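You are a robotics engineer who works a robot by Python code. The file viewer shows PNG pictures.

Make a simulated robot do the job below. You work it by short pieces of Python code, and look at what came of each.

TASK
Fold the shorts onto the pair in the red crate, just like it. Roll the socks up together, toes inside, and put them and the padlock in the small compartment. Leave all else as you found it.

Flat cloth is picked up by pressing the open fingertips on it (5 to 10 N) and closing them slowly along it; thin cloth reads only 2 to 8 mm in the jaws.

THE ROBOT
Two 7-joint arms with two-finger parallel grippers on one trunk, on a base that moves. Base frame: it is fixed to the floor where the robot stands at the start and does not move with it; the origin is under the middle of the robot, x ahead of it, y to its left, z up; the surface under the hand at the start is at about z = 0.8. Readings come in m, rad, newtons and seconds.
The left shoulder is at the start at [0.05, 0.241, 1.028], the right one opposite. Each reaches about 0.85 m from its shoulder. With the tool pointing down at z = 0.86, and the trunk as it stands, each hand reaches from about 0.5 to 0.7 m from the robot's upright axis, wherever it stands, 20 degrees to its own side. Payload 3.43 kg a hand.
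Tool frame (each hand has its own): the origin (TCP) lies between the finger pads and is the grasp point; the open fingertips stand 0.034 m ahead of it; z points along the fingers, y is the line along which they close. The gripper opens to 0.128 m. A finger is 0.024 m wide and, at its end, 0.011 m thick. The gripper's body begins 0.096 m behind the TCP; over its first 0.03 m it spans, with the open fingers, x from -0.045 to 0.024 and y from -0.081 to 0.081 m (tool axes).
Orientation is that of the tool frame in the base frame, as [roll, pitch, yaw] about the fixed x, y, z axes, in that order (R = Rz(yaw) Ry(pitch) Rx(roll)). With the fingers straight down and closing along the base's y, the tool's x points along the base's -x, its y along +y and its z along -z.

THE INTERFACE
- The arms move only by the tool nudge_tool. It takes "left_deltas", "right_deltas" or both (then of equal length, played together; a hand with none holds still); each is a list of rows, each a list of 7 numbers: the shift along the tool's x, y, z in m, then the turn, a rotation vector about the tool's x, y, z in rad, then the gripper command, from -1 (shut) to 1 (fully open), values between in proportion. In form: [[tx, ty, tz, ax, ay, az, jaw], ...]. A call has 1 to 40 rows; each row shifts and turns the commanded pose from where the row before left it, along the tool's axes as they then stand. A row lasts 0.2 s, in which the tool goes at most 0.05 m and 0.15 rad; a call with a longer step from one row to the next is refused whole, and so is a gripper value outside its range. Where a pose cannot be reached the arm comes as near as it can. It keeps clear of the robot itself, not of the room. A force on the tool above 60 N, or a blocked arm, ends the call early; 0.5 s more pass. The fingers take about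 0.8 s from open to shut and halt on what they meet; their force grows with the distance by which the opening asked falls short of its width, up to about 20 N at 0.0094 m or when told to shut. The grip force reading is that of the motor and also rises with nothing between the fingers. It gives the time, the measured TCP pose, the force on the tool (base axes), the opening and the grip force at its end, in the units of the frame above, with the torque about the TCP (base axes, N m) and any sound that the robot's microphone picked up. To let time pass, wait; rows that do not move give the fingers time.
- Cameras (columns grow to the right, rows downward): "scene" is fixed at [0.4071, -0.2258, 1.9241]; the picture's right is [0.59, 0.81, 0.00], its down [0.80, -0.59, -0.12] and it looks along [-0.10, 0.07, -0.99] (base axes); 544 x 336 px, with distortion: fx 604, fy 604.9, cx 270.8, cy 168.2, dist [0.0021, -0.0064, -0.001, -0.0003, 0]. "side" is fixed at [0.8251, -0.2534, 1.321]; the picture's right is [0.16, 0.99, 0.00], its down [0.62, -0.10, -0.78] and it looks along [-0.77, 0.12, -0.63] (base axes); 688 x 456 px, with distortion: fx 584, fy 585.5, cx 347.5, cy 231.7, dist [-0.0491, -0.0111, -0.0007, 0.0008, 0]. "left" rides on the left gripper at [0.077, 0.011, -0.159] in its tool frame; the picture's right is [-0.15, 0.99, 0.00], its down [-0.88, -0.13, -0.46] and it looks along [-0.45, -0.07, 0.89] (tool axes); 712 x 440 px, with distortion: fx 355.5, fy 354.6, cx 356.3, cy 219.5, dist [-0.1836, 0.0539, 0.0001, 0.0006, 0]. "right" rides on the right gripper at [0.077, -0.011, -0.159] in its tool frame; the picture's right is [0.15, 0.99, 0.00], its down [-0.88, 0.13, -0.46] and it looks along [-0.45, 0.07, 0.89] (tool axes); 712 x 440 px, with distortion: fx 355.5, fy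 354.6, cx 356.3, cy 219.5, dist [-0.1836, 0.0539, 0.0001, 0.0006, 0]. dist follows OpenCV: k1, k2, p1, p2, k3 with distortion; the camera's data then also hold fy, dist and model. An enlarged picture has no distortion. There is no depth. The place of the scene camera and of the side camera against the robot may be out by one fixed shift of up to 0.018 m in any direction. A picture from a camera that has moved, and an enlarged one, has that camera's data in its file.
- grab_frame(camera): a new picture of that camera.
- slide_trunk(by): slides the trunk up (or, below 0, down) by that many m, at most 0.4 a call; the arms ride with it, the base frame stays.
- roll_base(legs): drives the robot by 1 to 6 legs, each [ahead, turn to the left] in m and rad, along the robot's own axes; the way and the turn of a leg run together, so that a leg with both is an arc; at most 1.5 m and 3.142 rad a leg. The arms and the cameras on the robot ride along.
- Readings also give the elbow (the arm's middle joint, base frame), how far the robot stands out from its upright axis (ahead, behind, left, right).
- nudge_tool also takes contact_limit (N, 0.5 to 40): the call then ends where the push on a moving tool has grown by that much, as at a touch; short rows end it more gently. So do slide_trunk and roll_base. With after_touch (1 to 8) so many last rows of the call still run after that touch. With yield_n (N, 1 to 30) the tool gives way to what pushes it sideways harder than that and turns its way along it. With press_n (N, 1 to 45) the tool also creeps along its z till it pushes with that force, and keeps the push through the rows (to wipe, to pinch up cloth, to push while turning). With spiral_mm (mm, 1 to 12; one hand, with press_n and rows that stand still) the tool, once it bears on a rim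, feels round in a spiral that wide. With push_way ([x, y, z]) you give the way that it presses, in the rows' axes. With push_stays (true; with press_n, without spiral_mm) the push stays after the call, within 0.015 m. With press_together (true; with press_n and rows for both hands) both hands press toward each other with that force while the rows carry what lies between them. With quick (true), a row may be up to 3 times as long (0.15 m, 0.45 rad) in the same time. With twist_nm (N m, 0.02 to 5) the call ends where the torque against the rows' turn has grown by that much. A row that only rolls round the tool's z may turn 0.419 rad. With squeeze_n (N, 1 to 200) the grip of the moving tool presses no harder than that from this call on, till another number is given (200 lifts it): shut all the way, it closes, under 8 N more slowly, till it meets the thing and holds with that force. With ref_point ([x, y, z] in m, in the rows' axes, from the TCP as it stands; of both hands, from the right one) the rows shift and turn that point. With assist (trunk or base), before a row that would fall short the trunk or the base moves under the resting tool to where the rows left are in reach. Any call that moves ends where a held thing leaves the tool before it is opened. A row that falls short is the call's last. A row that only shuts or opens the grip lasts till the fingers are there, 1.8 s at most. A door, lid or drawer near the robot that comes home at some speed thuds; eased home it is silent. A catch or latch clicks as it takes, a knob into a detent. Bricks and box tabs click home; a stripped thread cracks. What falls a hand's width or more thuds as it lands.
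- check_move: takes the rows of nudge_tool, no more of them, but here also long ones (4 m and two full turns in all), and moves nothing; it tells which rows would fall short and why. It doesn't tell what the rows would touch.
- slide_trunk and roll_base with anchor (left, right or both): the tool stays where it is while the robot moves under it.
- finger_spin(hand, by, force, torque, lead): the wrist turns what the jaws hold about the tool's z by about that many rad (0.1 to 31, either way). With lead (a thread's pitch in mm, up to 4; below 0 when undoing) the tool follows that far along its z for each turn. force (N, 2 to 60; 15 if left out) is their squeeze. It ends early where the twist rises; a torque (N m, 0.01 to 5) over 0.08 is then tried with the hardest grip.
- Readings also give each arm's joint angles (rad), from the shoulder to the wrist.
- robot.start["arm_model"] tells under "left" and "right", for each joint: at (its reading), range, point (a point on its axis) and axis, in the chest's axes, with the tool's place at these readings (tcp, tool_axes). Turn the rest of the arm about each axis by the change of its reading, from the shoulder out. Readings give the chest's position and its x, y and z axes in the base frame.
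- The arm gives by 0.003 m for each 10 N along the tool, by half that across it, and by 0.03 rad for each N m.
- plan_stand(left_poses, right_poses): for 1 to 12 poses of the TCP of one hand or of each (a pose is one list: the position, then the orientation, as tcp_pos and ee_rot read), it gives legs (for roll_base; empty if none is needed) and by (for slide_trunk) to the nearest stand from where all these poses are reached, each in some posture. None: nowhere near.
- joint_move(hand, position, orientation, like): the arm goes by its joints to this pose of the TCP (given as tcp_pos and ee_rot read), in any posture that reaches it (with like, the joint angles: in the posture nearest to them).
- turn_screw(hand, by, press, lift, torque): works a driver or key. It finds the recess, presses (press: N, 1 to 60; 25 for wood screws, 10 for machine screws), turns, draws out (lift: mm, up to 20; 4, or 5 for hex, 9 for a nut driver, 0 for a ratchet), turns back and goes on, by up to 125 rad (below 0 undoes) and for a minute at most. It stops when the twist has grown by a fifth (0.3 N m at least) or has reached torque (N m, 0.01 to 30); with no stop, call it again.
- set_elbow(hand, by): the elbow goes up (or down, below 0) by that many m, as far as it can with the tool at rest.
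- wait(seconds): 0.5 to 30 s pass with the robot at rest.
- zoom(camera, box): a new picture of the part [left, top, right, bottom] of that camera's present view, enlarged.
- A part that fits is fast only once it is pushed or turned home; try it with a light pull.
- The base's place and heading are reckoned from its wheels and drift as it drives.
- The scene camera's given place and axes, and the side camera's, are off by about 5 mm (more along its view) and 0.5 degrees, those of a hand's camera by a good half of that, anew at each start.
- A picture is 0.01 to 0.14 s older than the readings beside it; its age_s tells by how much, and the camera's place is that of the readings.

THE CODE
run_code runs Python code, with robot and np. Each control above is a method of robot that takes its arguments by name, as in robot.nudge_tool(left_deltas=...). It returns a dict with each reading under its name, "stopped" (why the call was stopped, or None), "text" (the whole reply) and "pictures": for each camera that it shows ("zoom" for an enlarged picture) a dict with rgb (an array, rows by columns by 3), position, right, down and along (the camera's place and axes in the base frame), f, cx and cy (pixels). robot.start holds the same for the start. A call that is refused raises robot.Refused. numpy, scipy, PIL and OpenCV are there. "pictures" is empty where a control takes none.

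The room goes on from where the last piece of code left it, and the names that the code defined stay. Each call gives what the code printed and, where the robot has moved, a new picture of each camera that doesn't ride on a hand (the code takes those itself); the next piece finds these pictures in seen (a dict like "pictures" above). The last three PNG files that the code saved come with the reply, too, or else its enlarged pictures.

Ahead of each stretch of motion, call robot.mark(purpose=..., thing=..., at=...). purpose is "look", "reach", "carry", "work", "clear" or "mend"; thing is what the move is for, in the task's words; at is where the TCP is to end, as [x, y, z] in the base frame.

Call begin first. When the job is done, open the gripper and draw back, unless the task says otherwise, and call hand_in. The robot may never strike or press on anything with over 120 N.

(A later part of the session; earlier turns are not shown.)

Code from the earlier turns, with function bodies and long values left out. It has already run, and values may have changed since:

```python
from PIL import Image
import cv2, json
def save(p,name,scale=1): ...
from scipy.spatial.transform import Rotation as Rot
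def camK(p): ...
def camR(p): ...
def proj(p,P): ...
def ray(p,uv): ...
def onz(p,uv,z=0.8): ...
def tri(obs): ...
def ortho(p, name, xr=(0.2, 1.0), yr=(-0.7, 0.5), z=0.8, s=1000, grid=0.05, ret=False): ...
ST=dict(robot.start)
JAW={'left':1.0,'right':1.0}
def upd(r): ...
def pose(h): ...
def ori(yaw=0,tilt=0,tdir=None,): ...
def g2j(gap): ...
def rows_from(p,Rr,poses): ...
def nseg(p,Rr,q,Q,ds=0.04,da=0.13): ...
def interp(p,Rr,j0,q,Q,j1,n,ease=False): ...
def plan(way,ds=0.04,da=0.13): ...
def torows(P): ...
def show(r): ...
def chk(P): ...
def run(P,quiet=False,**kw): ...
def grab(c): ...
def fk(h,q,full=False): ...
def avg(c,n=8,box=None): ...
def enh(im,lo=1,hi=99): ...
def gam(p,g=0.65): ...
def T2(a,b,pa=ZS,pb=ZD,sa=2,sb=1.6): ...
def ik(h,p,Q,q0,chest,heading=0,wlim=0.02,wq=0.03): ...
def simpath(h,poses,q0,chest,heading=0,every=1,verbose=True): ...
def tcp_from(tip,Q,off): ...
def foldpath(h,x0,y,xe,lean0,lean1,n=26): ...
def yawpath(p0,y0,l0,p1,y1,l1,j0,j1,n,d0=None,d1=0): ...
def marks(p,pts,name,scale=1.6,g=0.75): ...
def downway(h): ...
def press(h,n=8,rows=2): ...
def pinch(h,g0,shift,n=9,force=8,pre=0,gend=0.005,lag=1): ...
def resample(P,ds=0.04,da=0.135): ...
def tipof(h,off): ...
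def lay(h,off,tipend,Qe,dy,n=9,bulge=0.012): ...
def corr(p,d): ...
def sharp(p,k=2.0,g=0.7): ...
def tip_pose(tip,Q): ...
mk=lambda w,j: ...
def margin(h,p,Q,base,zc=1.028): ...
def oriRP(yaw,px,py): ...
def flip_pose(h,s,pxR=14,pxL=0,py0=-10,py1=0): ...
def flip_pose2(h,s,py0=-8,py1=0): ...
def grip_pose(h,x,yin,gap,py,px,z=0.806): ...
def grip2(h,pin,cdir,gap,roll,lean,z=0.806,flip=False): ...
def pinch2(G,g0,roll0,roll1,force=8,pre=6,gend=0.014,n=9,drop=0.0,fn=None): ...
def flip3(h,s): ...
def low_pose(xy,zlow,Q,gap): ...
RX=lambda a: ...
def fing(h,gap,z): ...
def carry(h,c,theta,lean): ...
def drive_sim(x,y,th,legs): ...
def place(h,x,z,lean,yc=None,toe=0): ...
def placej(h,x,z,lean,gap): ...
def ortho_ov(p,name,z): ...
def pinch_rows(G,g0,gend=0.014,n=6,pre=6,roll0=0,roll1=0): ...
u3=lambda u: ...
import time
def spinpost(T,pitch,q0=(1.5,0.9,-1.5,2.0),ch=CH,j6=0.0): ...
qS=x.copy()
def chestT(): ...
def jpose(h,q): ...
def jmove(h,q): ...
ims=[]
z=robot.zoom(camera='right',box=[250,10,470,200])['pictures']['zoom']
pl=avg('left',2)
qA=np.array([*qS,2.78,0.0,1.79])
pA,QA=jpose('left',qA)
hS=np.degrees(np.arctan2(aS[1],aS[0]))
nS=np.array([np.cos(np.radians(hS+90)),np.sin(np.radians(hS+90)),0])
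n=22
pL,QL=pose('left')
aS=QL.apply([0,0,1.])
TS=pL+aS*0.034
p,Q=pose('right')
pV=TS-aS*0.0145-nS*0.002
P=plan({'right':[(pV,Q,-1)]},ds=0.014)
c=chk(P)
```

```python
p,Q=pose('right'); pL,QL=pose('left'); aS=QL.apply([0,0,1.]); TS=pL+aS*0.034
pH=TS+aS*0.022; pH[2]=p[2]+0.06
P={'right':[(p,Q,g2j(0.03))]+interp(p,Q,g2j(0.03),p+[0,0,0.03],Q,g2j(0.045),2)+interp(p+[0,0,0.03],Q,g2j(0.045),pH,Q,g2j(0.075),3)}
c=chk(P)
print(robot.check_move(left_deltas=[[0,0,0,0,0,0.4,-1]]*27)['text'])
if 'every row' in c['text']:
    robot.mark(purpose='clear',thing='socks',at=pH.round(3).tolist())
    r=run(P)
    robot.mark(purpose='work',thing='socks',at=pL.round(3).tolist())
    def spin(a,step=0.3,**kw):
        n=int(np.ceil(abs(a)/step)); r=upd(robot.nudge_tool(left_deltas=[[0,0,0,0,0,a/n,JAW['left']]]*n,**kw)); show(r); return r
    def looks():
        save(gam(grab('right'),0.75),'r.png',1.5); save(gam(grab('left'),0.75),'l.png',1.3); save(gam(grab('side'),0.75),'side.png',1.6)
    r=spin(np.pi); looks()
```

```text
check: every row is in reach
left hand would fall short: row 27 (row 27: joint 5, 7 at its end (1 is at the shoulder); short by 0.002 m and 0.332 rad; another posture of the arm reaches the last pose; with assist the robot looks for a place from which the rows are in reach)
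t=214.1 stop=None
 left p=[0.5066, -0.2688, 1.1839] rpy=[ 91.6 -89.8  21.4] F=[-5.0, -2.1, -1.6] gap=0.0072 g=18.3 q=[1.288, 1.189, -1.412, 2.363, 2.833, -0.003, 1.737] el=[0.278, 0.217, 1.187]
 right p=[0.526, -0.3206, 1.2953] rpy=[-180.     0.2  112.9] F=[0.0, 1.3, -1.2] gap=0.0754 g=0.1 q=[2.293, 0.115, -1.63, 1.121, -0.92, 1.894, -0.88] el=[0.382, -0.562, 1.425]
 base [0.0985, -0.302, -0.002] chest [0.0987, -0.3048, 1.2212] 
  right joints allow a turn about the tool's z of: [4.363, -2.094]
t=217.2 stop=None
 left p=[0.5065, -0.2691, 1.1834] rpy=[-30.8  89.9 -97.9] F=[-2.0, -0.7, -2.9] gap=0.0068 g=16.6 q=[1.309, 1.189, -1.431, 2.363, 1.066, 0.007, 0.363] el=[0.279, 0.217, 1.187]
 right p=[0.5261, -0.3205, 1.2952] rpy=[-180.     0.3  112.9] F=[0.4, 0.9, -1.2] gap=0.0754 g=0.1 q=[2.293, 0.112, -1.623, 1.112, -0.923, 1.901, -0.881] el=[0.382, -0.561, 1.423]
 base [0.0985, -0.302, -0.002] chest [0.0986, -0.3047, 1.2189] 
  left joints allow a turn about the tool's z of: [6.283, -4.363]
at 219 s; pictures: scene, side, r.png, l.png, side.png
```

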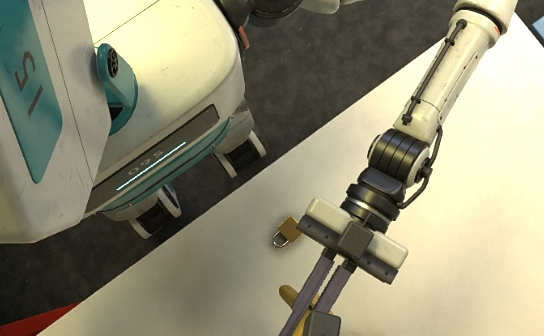

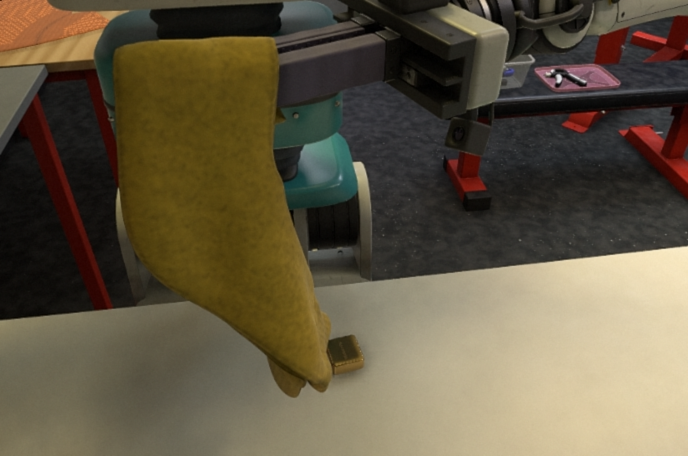

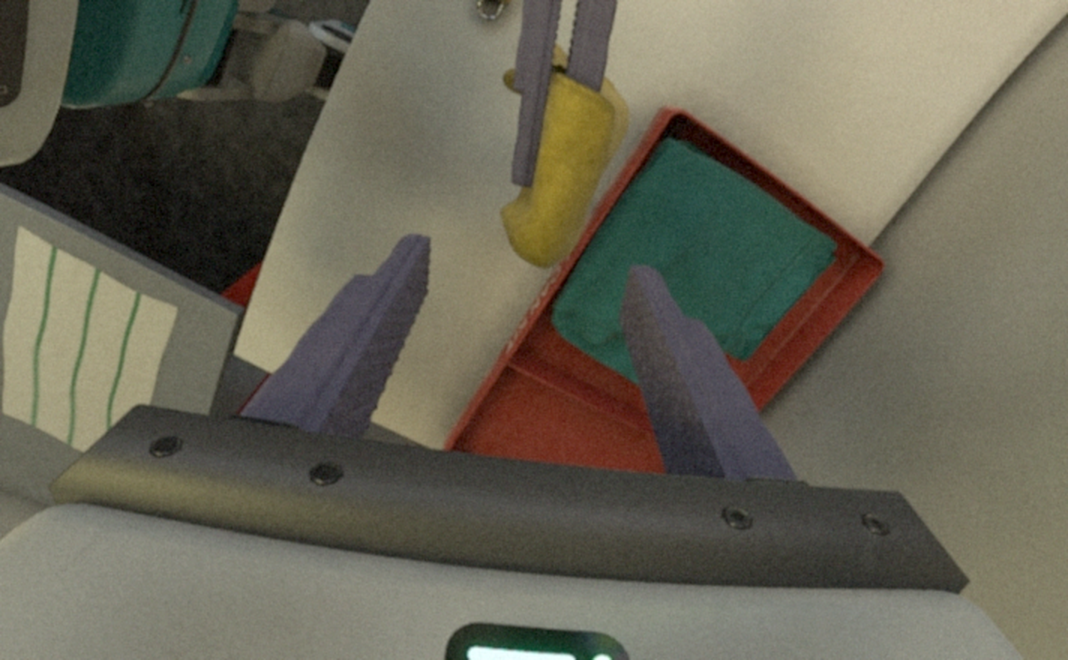

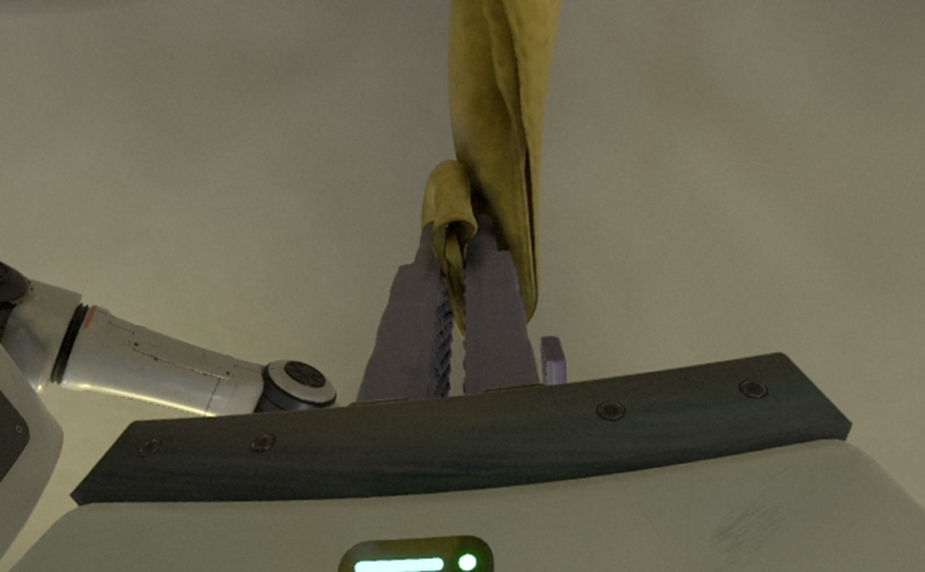

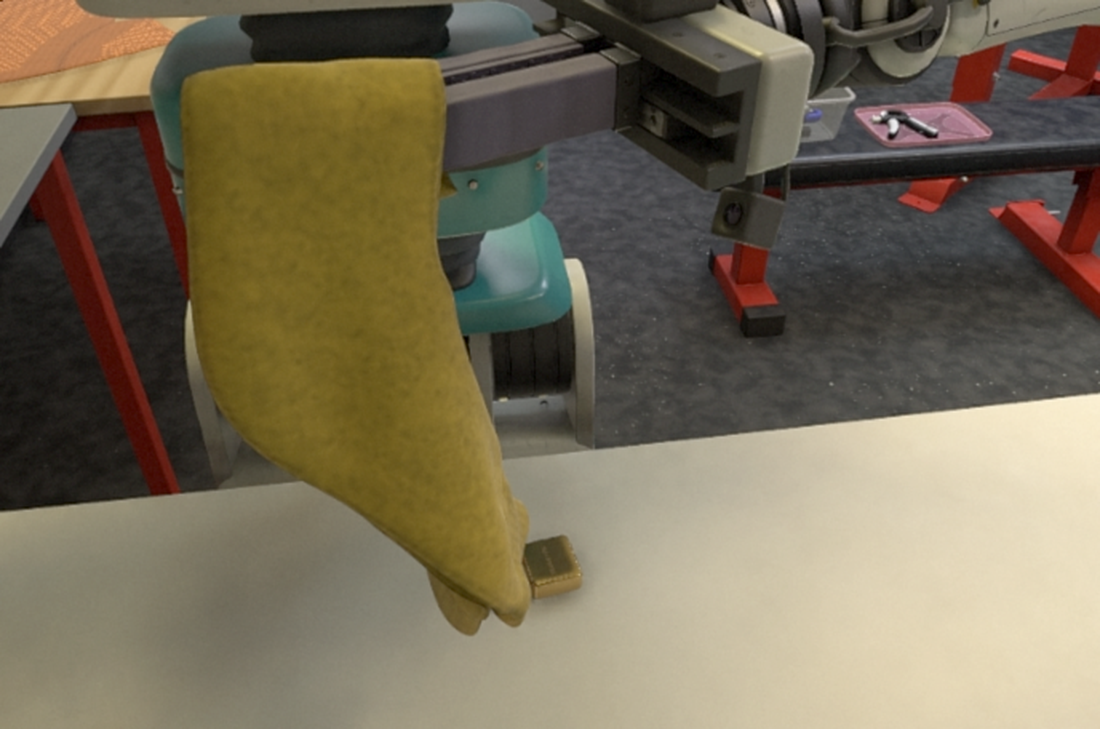

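```python
r=spin(np.pi); looks()
```

```text
t=221.5 stop=None
 left p=[0.5059, -0.2685, 1.1836] rpy=[-123.3  -89.9 -123.4] F=[-2.6, -1.9, -2.7] gap=0.0070 g=17.6 q=[1.314, 1.192, -1.435, 2.37, -0.548, -0.007, -1.164] el=[0.278, 0.217, 1.188]
 right p=[0.526, -0.3205, 1.2952] rpy=[-180.     0.3  112.9] F=[0.3, 0.8, -1.3] gap=0.0754 g=0.1 q=[2.293, 0.112, -1.623, 1.112, -0.923, 1.901, -0.881] el=[0.382, -0.561, 1.423]
 base [0.0985, -0.302, -0.002] chest [0.0986, -0.3047, 1.2189] 
  left joints allow a turn about the tool's z of: [4.014, -6.283]
at 223 s; pictures: scene, side, r.png, l.png, side.png
```

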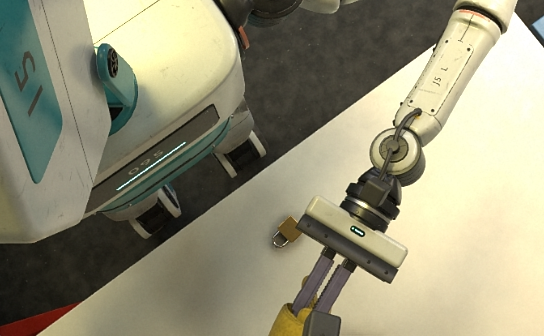

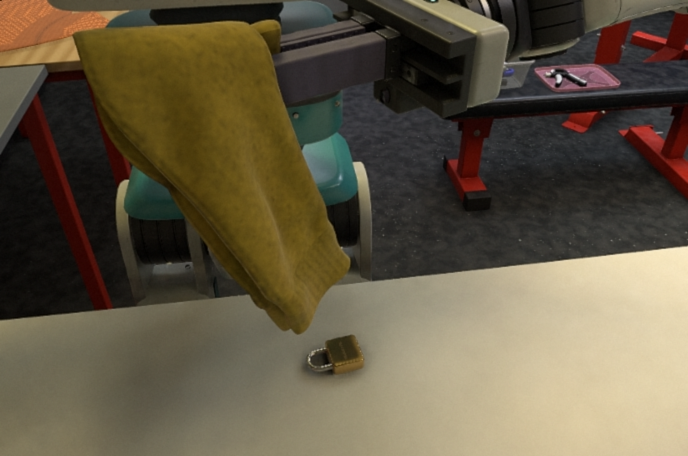

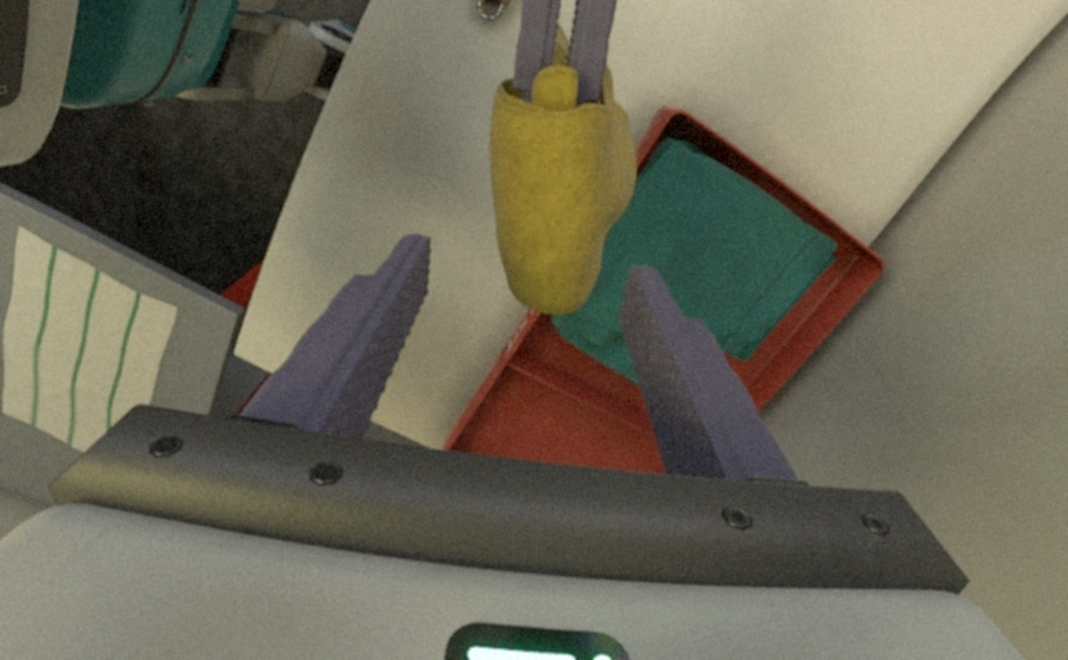

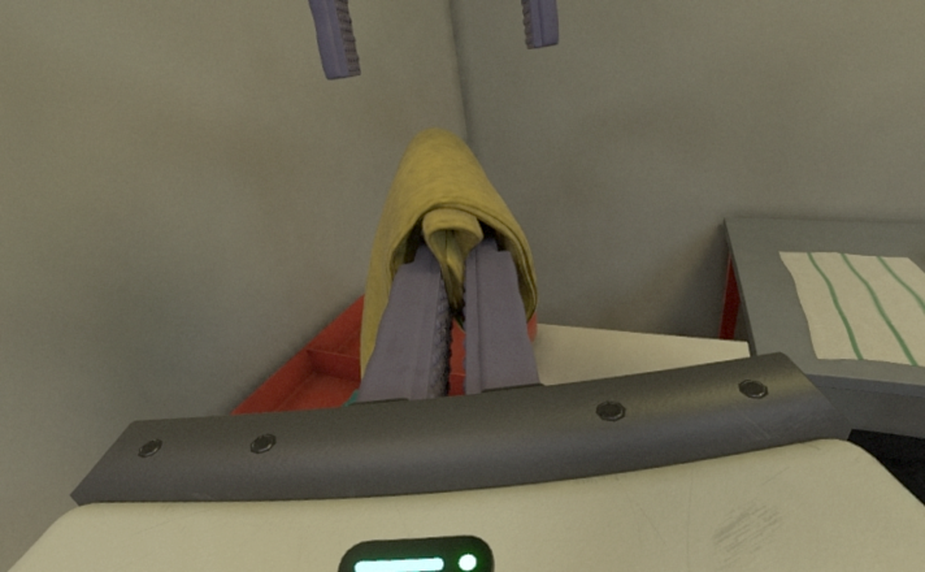

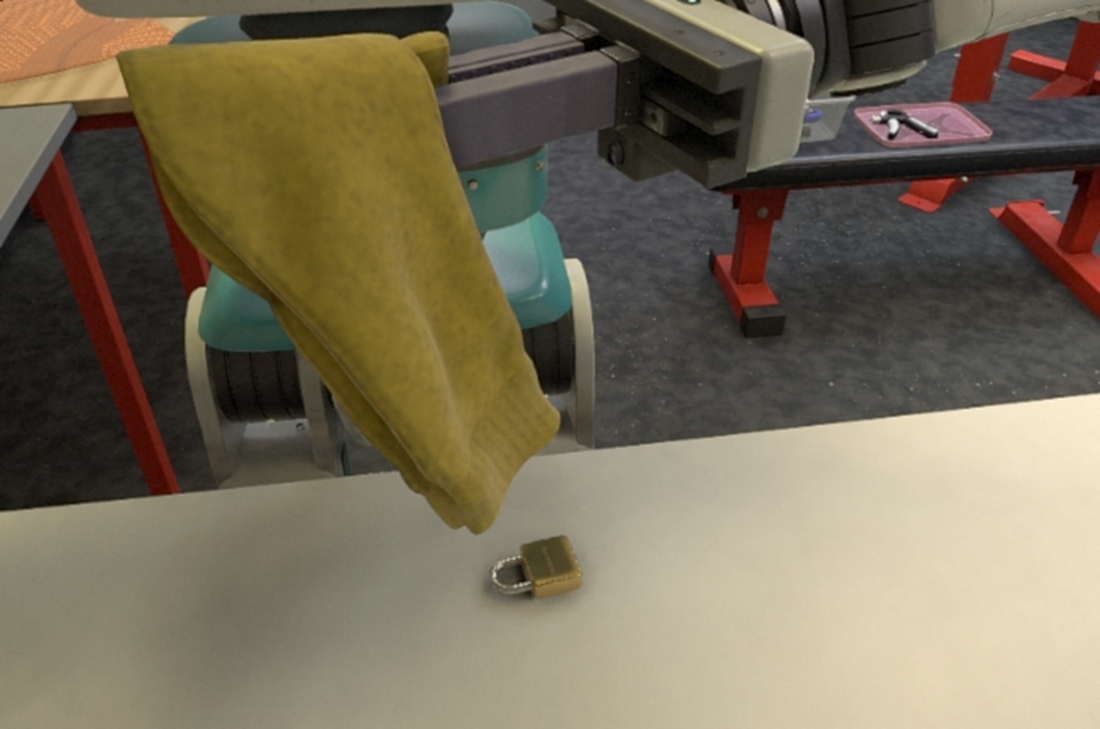

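```python
def planeview(p,name,off=0.022,ar=(-0.14,0.10),zr=(-0.26,0.08),s=2400,T=None,a=None):
    T=TS if T is None else T; a=np.array([aS[0],aS[1],0]) if a is None else a; a=a/np.linalg.norm(a); n=np.array([-a[1],a[0],0])
    A,Z=np.meshgrid(np.arange(ar[1],ar[0],-1/s),np.arange(zr[1],zr[0],-1/s))
    X=T+A.ravel()[:,None]*a+off*n+Z.ravel()[:,None]*np.array([0,0,1.])
    uv=proj(p,X).astype(np.float32); im=cv2.remap(gam(p,0.75)['rgb'],uv[:,0].reshape(A.shape),uv[:,1].reshape(A.shape),cv2.INTER_CUBIC)
    ov=im.copy()
    for v in np.arange(-0.4,0.2,0.02):
        c=int((ar[1]-v)*s); r=int((zr[1]-v)*s); cv2.line(ov,(c,0),(c,im.shape[0]),(255,255,255),1); cv2.line(ov,(0,r),(im.shape[1],r),(255,255,255),1)
    im=cv2.addWeighted(im,0.8,ov,0.2,0)
    for v in np.arange(-0.4,0.2,0.04):
        c=int((ar[1]-v)*s); r=int((zr[1]-v)*s); cv2.putText(im,'%.2f'%v,(c-18,12),0,0.4,(255,80,255),1); cv2.putText(im,'%.2f'%v,(2,r+4),0,0.4,(255,80,255),1)
    Image.fromarray(im).save(name)
ps=avg('side',3); planeview(ps,'pv.png',0.025)
```

```text
at 223 s; pictures: pv.png
```

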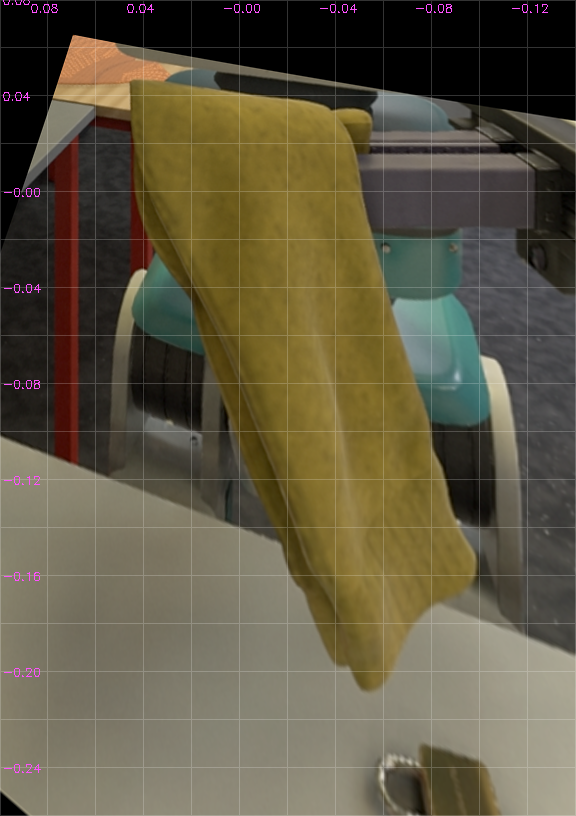

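```python
chn=np.array(ST['chest position']); pL,QL=pose('left')
def rollof(Q):
    Q=Q.as_matrix() if isinstance(Q,Rot) else Q
    z=Q[:,2]; up=np.array([0,0,1.])-z*z[2]; up/=np.linalg.norm(up); return np.arctan2(np.cross(up,Q[:,0])@z,up@Q[:,0])
print('now',rollof(QL))
for T in [(0.52,-0.30,1.184),(0.52,-0.30,1.14),(0.52,-0.30,1.10),(0.52,-0.30,1.22),(0.53,-0.33,1.16)]:
    for pit in (0,-12,-18,-24):
        x,c,hd,el=spinpost(np.array(T),pit,ch=chn); p,Q=fk('left',[*x,-2.83,0,-2.97])
        print(T,pit,x.round(2),round(c,6),round(hd,1),el,'spin left %.0f deg'%np.degrees(rollof(Q)%(2*np.pi)))
```

```text
now 0.0015013747374491592
(0.52, -0.3, 1.184) 0 [ 1.31  1.19 -1.43  2.37] 0.0 -66.9 [0.279 0.217 1.187] spin left 234 deg
(0.52, -0.3, 1.184) -12 [ 2.19  1.1  -2.17  2.37] 0.0 -66.8 [0.282 0.205 1.299] spin left 252 deg
(0.52, -0.3, 1.184) -18 [ 2.47  0.98 -2.37  2.36] 0.0 -65.2 [0.275 0.186 1.354] spin left 261 deg
(0.52, -0.3, 1.184) -24 [ 2.68  0.83 -2.5   2.36] 0.0 -62.3 [0.261 0.157 1.407] spin left 272 deg
(0.52, -0.3, 1.14) 0 [ 0.99  1.16 -1.25  2.35] 0.0 -66.0 [0.27  0.213 1.146] spin left 224 deg
(0.52, -0.3, 1.14) -12 [ 1.9   1.13 -2.03  2.35] 0.0 -67.9 [0.292 0.209 1.259] spin left 242 deg
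(0.52, -0.3, 1.14) -18 [ 2.22  1.03 -2.28  2.35] 0.0 -67.5 [0.294 0.194 1.314] spin left 251 deg
(0.52, -0.3, 1.14) -24 [ 2.45  0.9  -2.44  2.35] 0.0 -66.0 [0.29  0.17  1.366] spin left 260 deg
(0.52, -0.3, 1.1) 0 [ 0.72  1.11 -1.11  2.32] 0.0 -64.3 [0.257 0.206 1.109] spin left 215 deg
(0.52, -0.3, 1.1) -12 [ 1.63  1.14 -1.89  2.32] 0.0 -68.3 [0.296 0.21  1.222] spin left 233 deg
(0.52, -0.3, 1.1) -18 [ 1.99  1.06 -2.18  2.32] 0.0 -68.8 [0.306 0.198 1.277] spin left 242 deg
(0.52, -0.3, 1.1) -24 [ 2.25  0.94 -2.37  2.32] 0.0 -68.4 [0.31  0.178 1.329] spin left 250 deg
(0.52, -0.3, 1.22) 0 [ 1.58  1.2  -1.58  2.37] 0.0 -67.2 [0.28  0.218 1.22 ] spin left 243 deg
(0.52, -0.3, 1.22) -12 [ 2.41  1.06 -2.26  2.37] 0.0 -65.2 [0.269 0.199 1.333] spin left 261 deg
(0.52, -0.3, 1.22) -18 [ 2.66  0.92 -2.44  2.37] 0.0 -62.6 [0.253 0.176 1.387] spin left 271 deg
(0.52, -0.3, 1.22) -24 [ 2.86  0.75 -2.54  2.37] 0.0 -58.2 [0.23  0.139 1.44 ] spin left 283 deg
(0.53, -0.33, 1.16) 0 [ 1.23  1.05 -1.41  2.28] 0.0 -69.3 [0.31  0.196 1.165] spin left 230 deg
(0.53, -0.33, 1.16) -12 [ 1.94  1.   -2.    2.28] 0.0 -70.1 [0.321 0.188 1.277] spin left 247 deg
(0.53, -0.33, 1.16) -18 [ 2.22  0.91 -2.2   2.28] 0.0 -69.1 [0.318 0.171 1.332] spin left 256 deg
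(0.53, -0.33, 1.16) -24 [ 2.44  0.78 -2.35  2.28] 0.0 -67.0 [0.308 0.145 1.385] spin left 266 deg
at 223 s; pictures: none, as the robot has not moved
```

```python
q0=np.array(ST['left_joint angles'])
x,c,hd,el=spinpost(np.array([0.52,-0.30,1.178]),-20,ch=chn)
q1=np.array([*x,-0.75,0,-1.3])
for s in np.linspace(0,1,6):
    p,Q,pts,_=fk('left',q0+(q1-q0)*s,True); print(round(s,2),'tip',(p+Q[:,2]*0.034+chn).round(3),'pitch %.1f roll %.0f'%(np.degrees(np.arcsin(Q[2,2])),np.degrees(rollof(Q))),'cam',(p+Q@[0.077,0.011,-0.159]+chn).round(3),'el',(pts[3]+chn).round(3))
print(q1)
# the same by rows
p1,Q1=jpose('left',q1)
P=plan({'left':[(p1,Q1,-1)]},da=0.1); rows=torows(P)['left_deltas']+[[0,0,0,0,0,0.3,-1]]*13
print(robot.check_move(left_deltas=rows)['text'])
```

```text
0.0 tip [ 0.52  -0.3    1.183] pitch -0.1 roll 0 cam [ 0.433 -0.127  1.26 ] el [0.278 0.217 1.188]
0.2 tip [ 0.507 -0.319  1.188] pitch -2.6 roll 9 cam [ 0.422 -0.149  1.271] el [0.296 0.21  1.215]
0.4 tip [ 0.499 -0.331  1.186] pitch -6.3 roll 18 cam [ 0.41  -0.166  1.277] el [0.306 0.203 1.249]
0.6 tip [ 0.497 -0.332  1.182] pitch -10.9 roll 27 cam [ 0.4   -0.177  1.281] el [0.306 0.195 1.288]
0.8 tip [ 0.505 -0.322  1.177] pitch -15.7 roll 37 cam [ 0.394 -0.181  1.282] el [0.296 0.187 1.328]
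1.0 tip [ 0.52  -0.3    1.178] pitch -20.0 roll 48 cam [ 0.391 -0.177  1.285] el [0.274 0.179 1.366]
[ 2.5129  0.9408 -2.4135  2.3633 -0.75    0.     -1.3   ]
left hand would fall short: row 22 (row 22: joint 5, 7 at its end (1 is at the shoulder); short by 0.002 m and 0.052 rad; another posture of the arm reaches the last pose; with assist the robot looks for a place from which the rows are in reach)
at 223 s; pictures: scene, side
```

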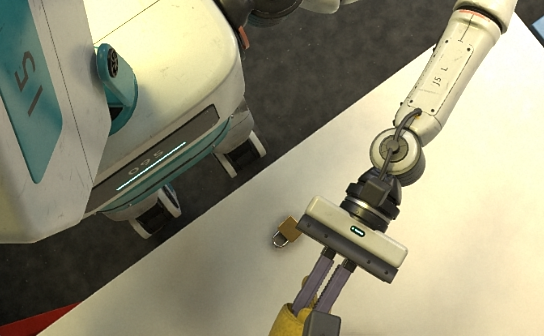

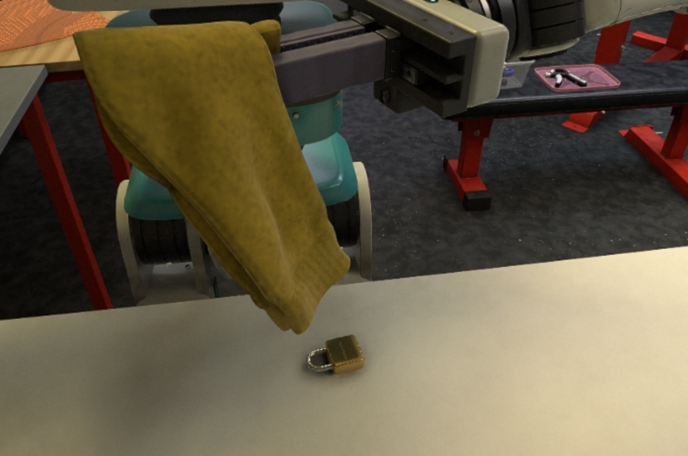

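```python
Q1b=Q1*Rot.from_rotvec([0,0,np.radians(-20)])
P=plan({'left':[(p1,Q1b,-1)]},da=0.1); rows=torows(P)['left_deltas']+[[0,0,0,0,0,0.26,-1]]*7
c=robot.check_move(left_deltas=rows+[[0,0,0,0,0,0.26,-1]]*8); print(c['text'])
if 'every row' in c['text']:
    robot.mark(purpose='work',thing='socks',at=p1.round(3).tolist())
    r=upd(robot.nudge_tool(left_deltas=rows)); show(r); looks(); print(np.degrees(rollof(pose('left')[1])))
```

```text
every row is in reach
t=226.0 stop=None
 left p=[0.507, -0.2714, 1.1903] rpy=[-116.    39.1 -172.2] F=[-2.7, 0.5, -2.3] gap=0.0070 g=17.2 q=[2.438, 0.983, -2.328, 2.358, -1.48, 0.056, -2.063] el=[0.278, 0.186, 1.351]
 right p=[0.5259, -0.3205, 1.2953] rpy=[-180.     0.3  112.9] F=[0.9, 1.3, -0.7] gap=0.0754 g=0.1 q=[2.293, 0.112, -1.623, 1.112, -0.923, 1.901, -0.88] el=[0.382, -0.561, 1.423]
 base [0.0984, -0.302, -0.002] chest [0.0986, -0.3048, 1.2191] 
  left joints allow a turn about the tool's z of: [2.269, -6.283]
132.10061535760406
at 228 s; pictures: scene, side, r.png, l.png, side.png
```

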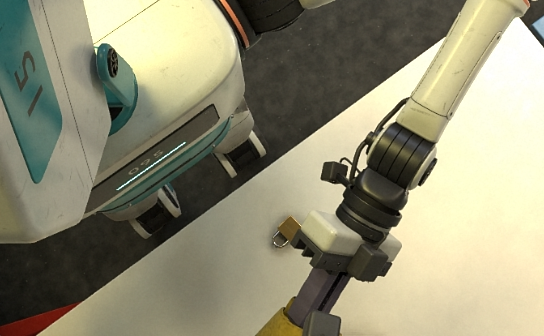

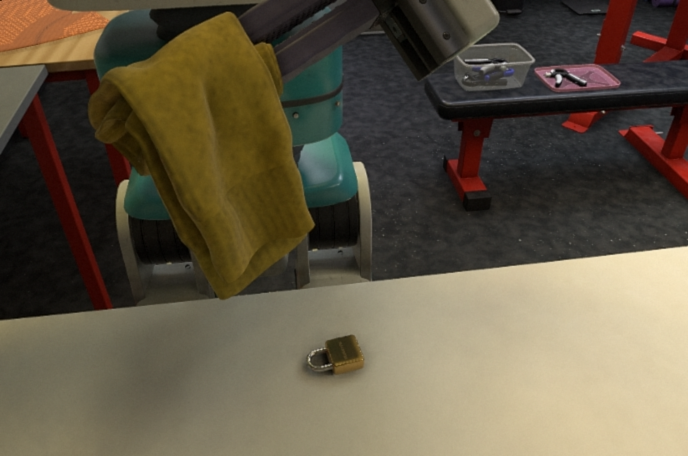

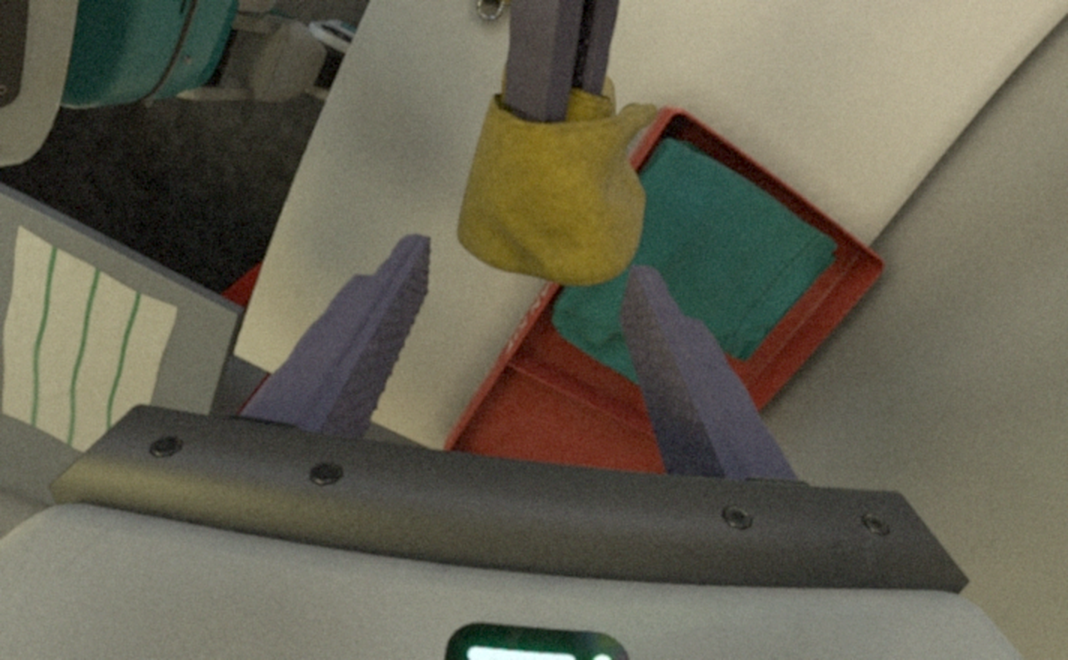

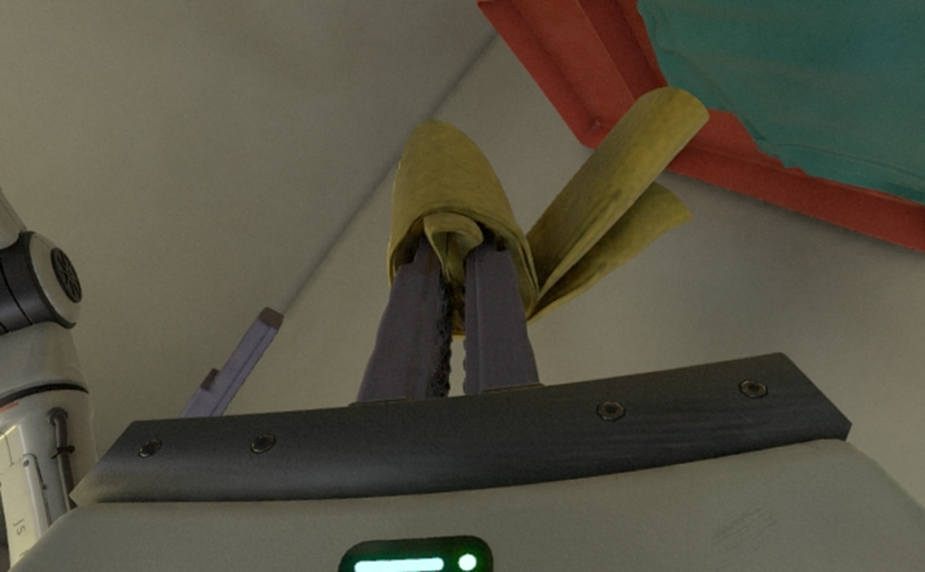

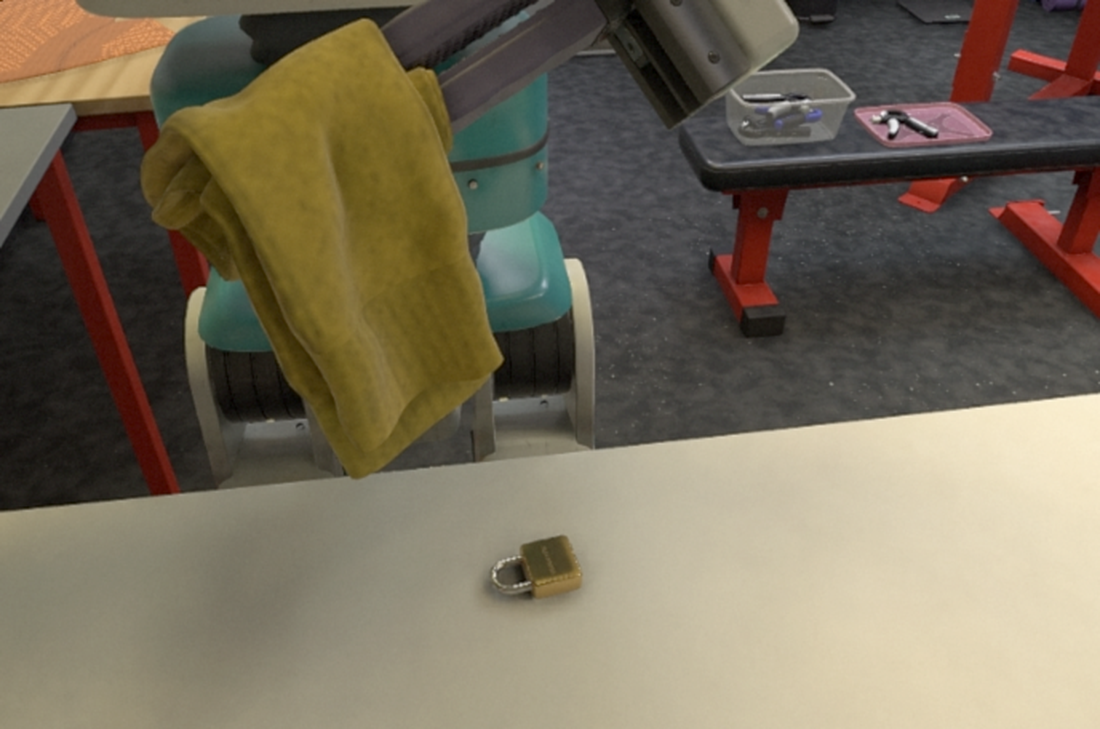

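```python
c=robot.check_move(left_deltas=[[0,0,0,0,0,2.24/9,-1]]*9); print(c['text'])
r=spin(2.24 if 'every row' in c['text'] else 2.1,0.25); looks(); print(np.degrees(rollof(pose('left')[1])))
```

```text
every row is in reach
t=230.2 stop=None
 left p=[0.5075, -0.2714, 1.1903] rpy=[110.1   8.8  28.1] F=[-1.3, -1.0, -3.3] gap=0.0070 g=16.6 q=[2.503, 0.942, -2.409, 2.358, -2.737, -0.007, -3.03] el=[0.276, 0.179, 1.366]
 right p=[0.5258, -0.3206, 1.2955] rpy=[-180.     0.3  112.9] F=[1.1, 1.1, -0.5] gap=0.0754 g=0.2 q=[2.293, 0.113, -1.623, 1.115, -0.923, 1.901, -0.88] el=[0.382, -0.561, 1.424]
 base [0.0985, -0.302, -0.002] chest [0.0987, -0.3048, 1.2195] 
  left joints allow a turn about the tool's z of: [0.0, -6.283]
-99.38725258539651
at 231 s; pictures: scene, side, r.png, l.png, side.png
```

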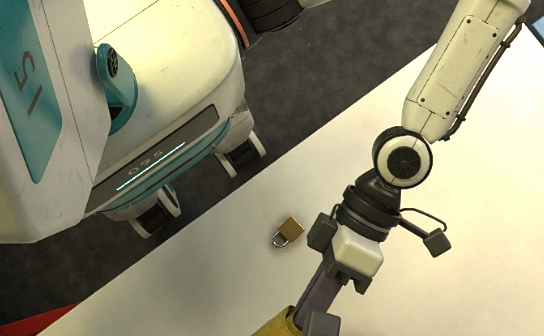

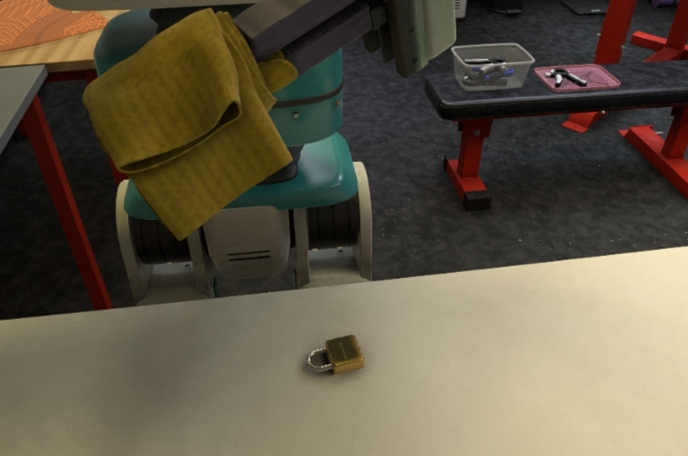

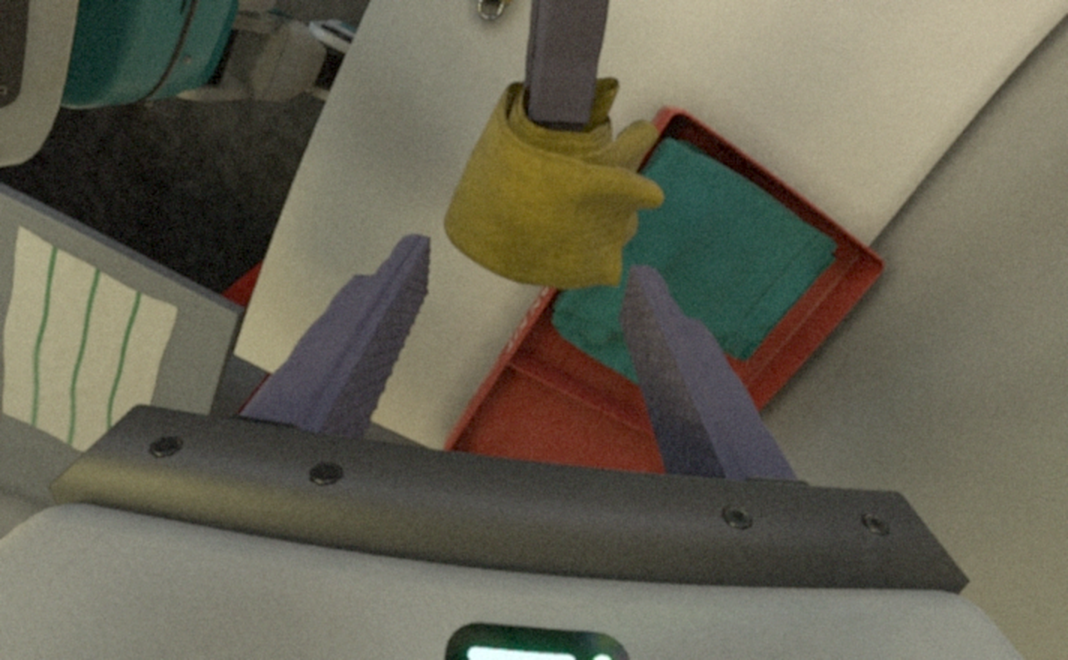

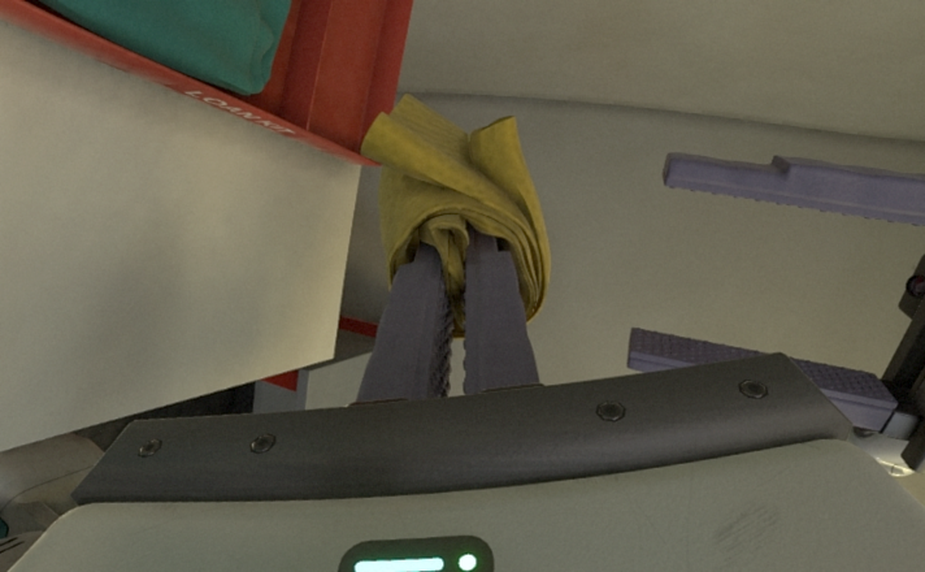

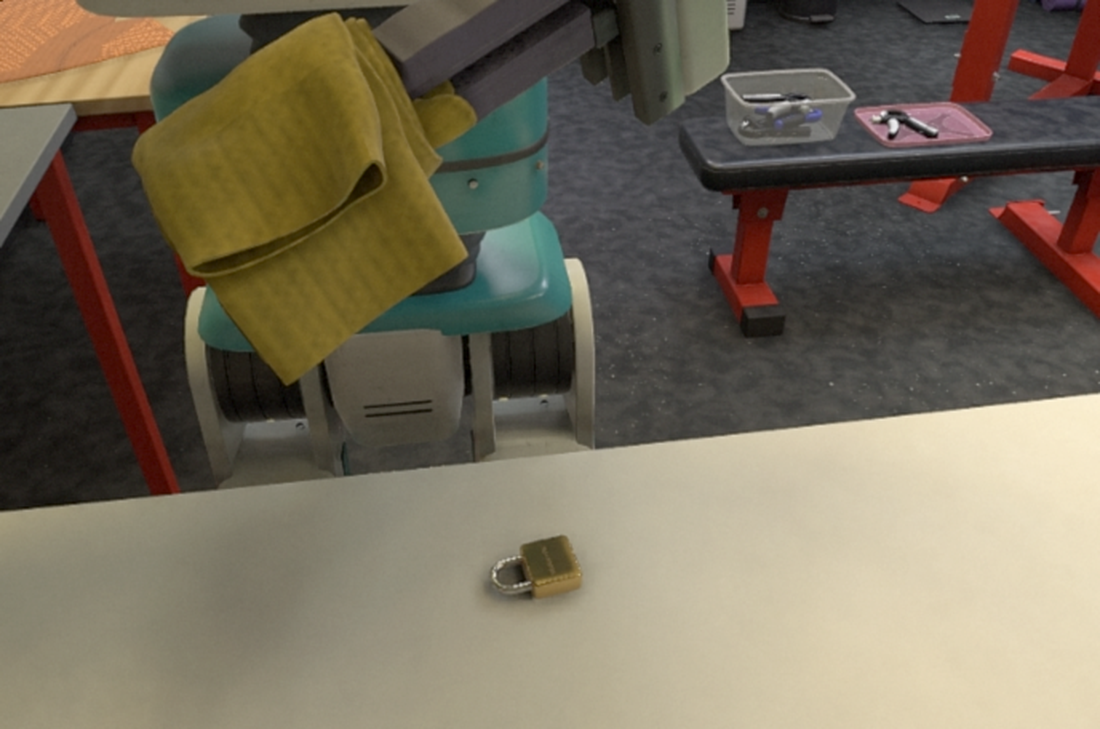

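```python
pL,QL=pose('left'); aS=QL.apply([0,0,1.]); TS=pL+aS*0.034
nS=np.cross([0,0,1.],aS); nS/=np.linalg.norm(nS); uS=np.cross(aS,nS); BS=np.array([aS,nS,uS]); print(TS,BS.round(3))
ps=avg('side',4); pr=avg('right',6); pl=avg('left',6); pc=avg('scene',4)
def gridmarks(p,name,scale,box):
    im=Image.fromarray(gam(p,0.7)['rgb']).crop(box); im=np.array(im.resize((int(im.width*scale),int(im.height*scale)),Image.LANCZOS))
    for a_,col in((0,(255,0,255)),(0.02,(0,255,255)),(0.04,(255,255,255))):
        pts=[TS+aS*a_+nS*0.03*np.cos(t)+uS*0.03*np.sin(t) for t in np.linspace(0,2*np.pi,37)]
        uv=(proj(p,pts)+0.5-box[:2])*scale; cv2.polylines(im,[uv.astype(np.int32)],True,col,1,cv2.LINE_AA)
        c=(proj(p,[TS+aS*a_])[0]+0.5-box[:2])*scale; cv2.drawMarker(im,(int(c[0]),int(c[1])),col,cv2.MARKER_CROSS,12,1)
    Image.fromarray(im).save(name)
gridmarks(ps,'a.png',3.2,np.array([40,0,340,260])); gridmarks(pr,'b.png',4,np.array([260,20,490,240])); gridmarks(pl,'c.png',4,np.array([240,40,470,280]))
```

```text
[ 0.5209 -0.3004  1.1787] [[ 0.395 -0.853 -0.34 ]
 [ 0.907  0.42  -0.   ]
 [ 0.143 -0.308  0.94 ]]
at 231 s; pictures: a.png, b.png, c.png
```

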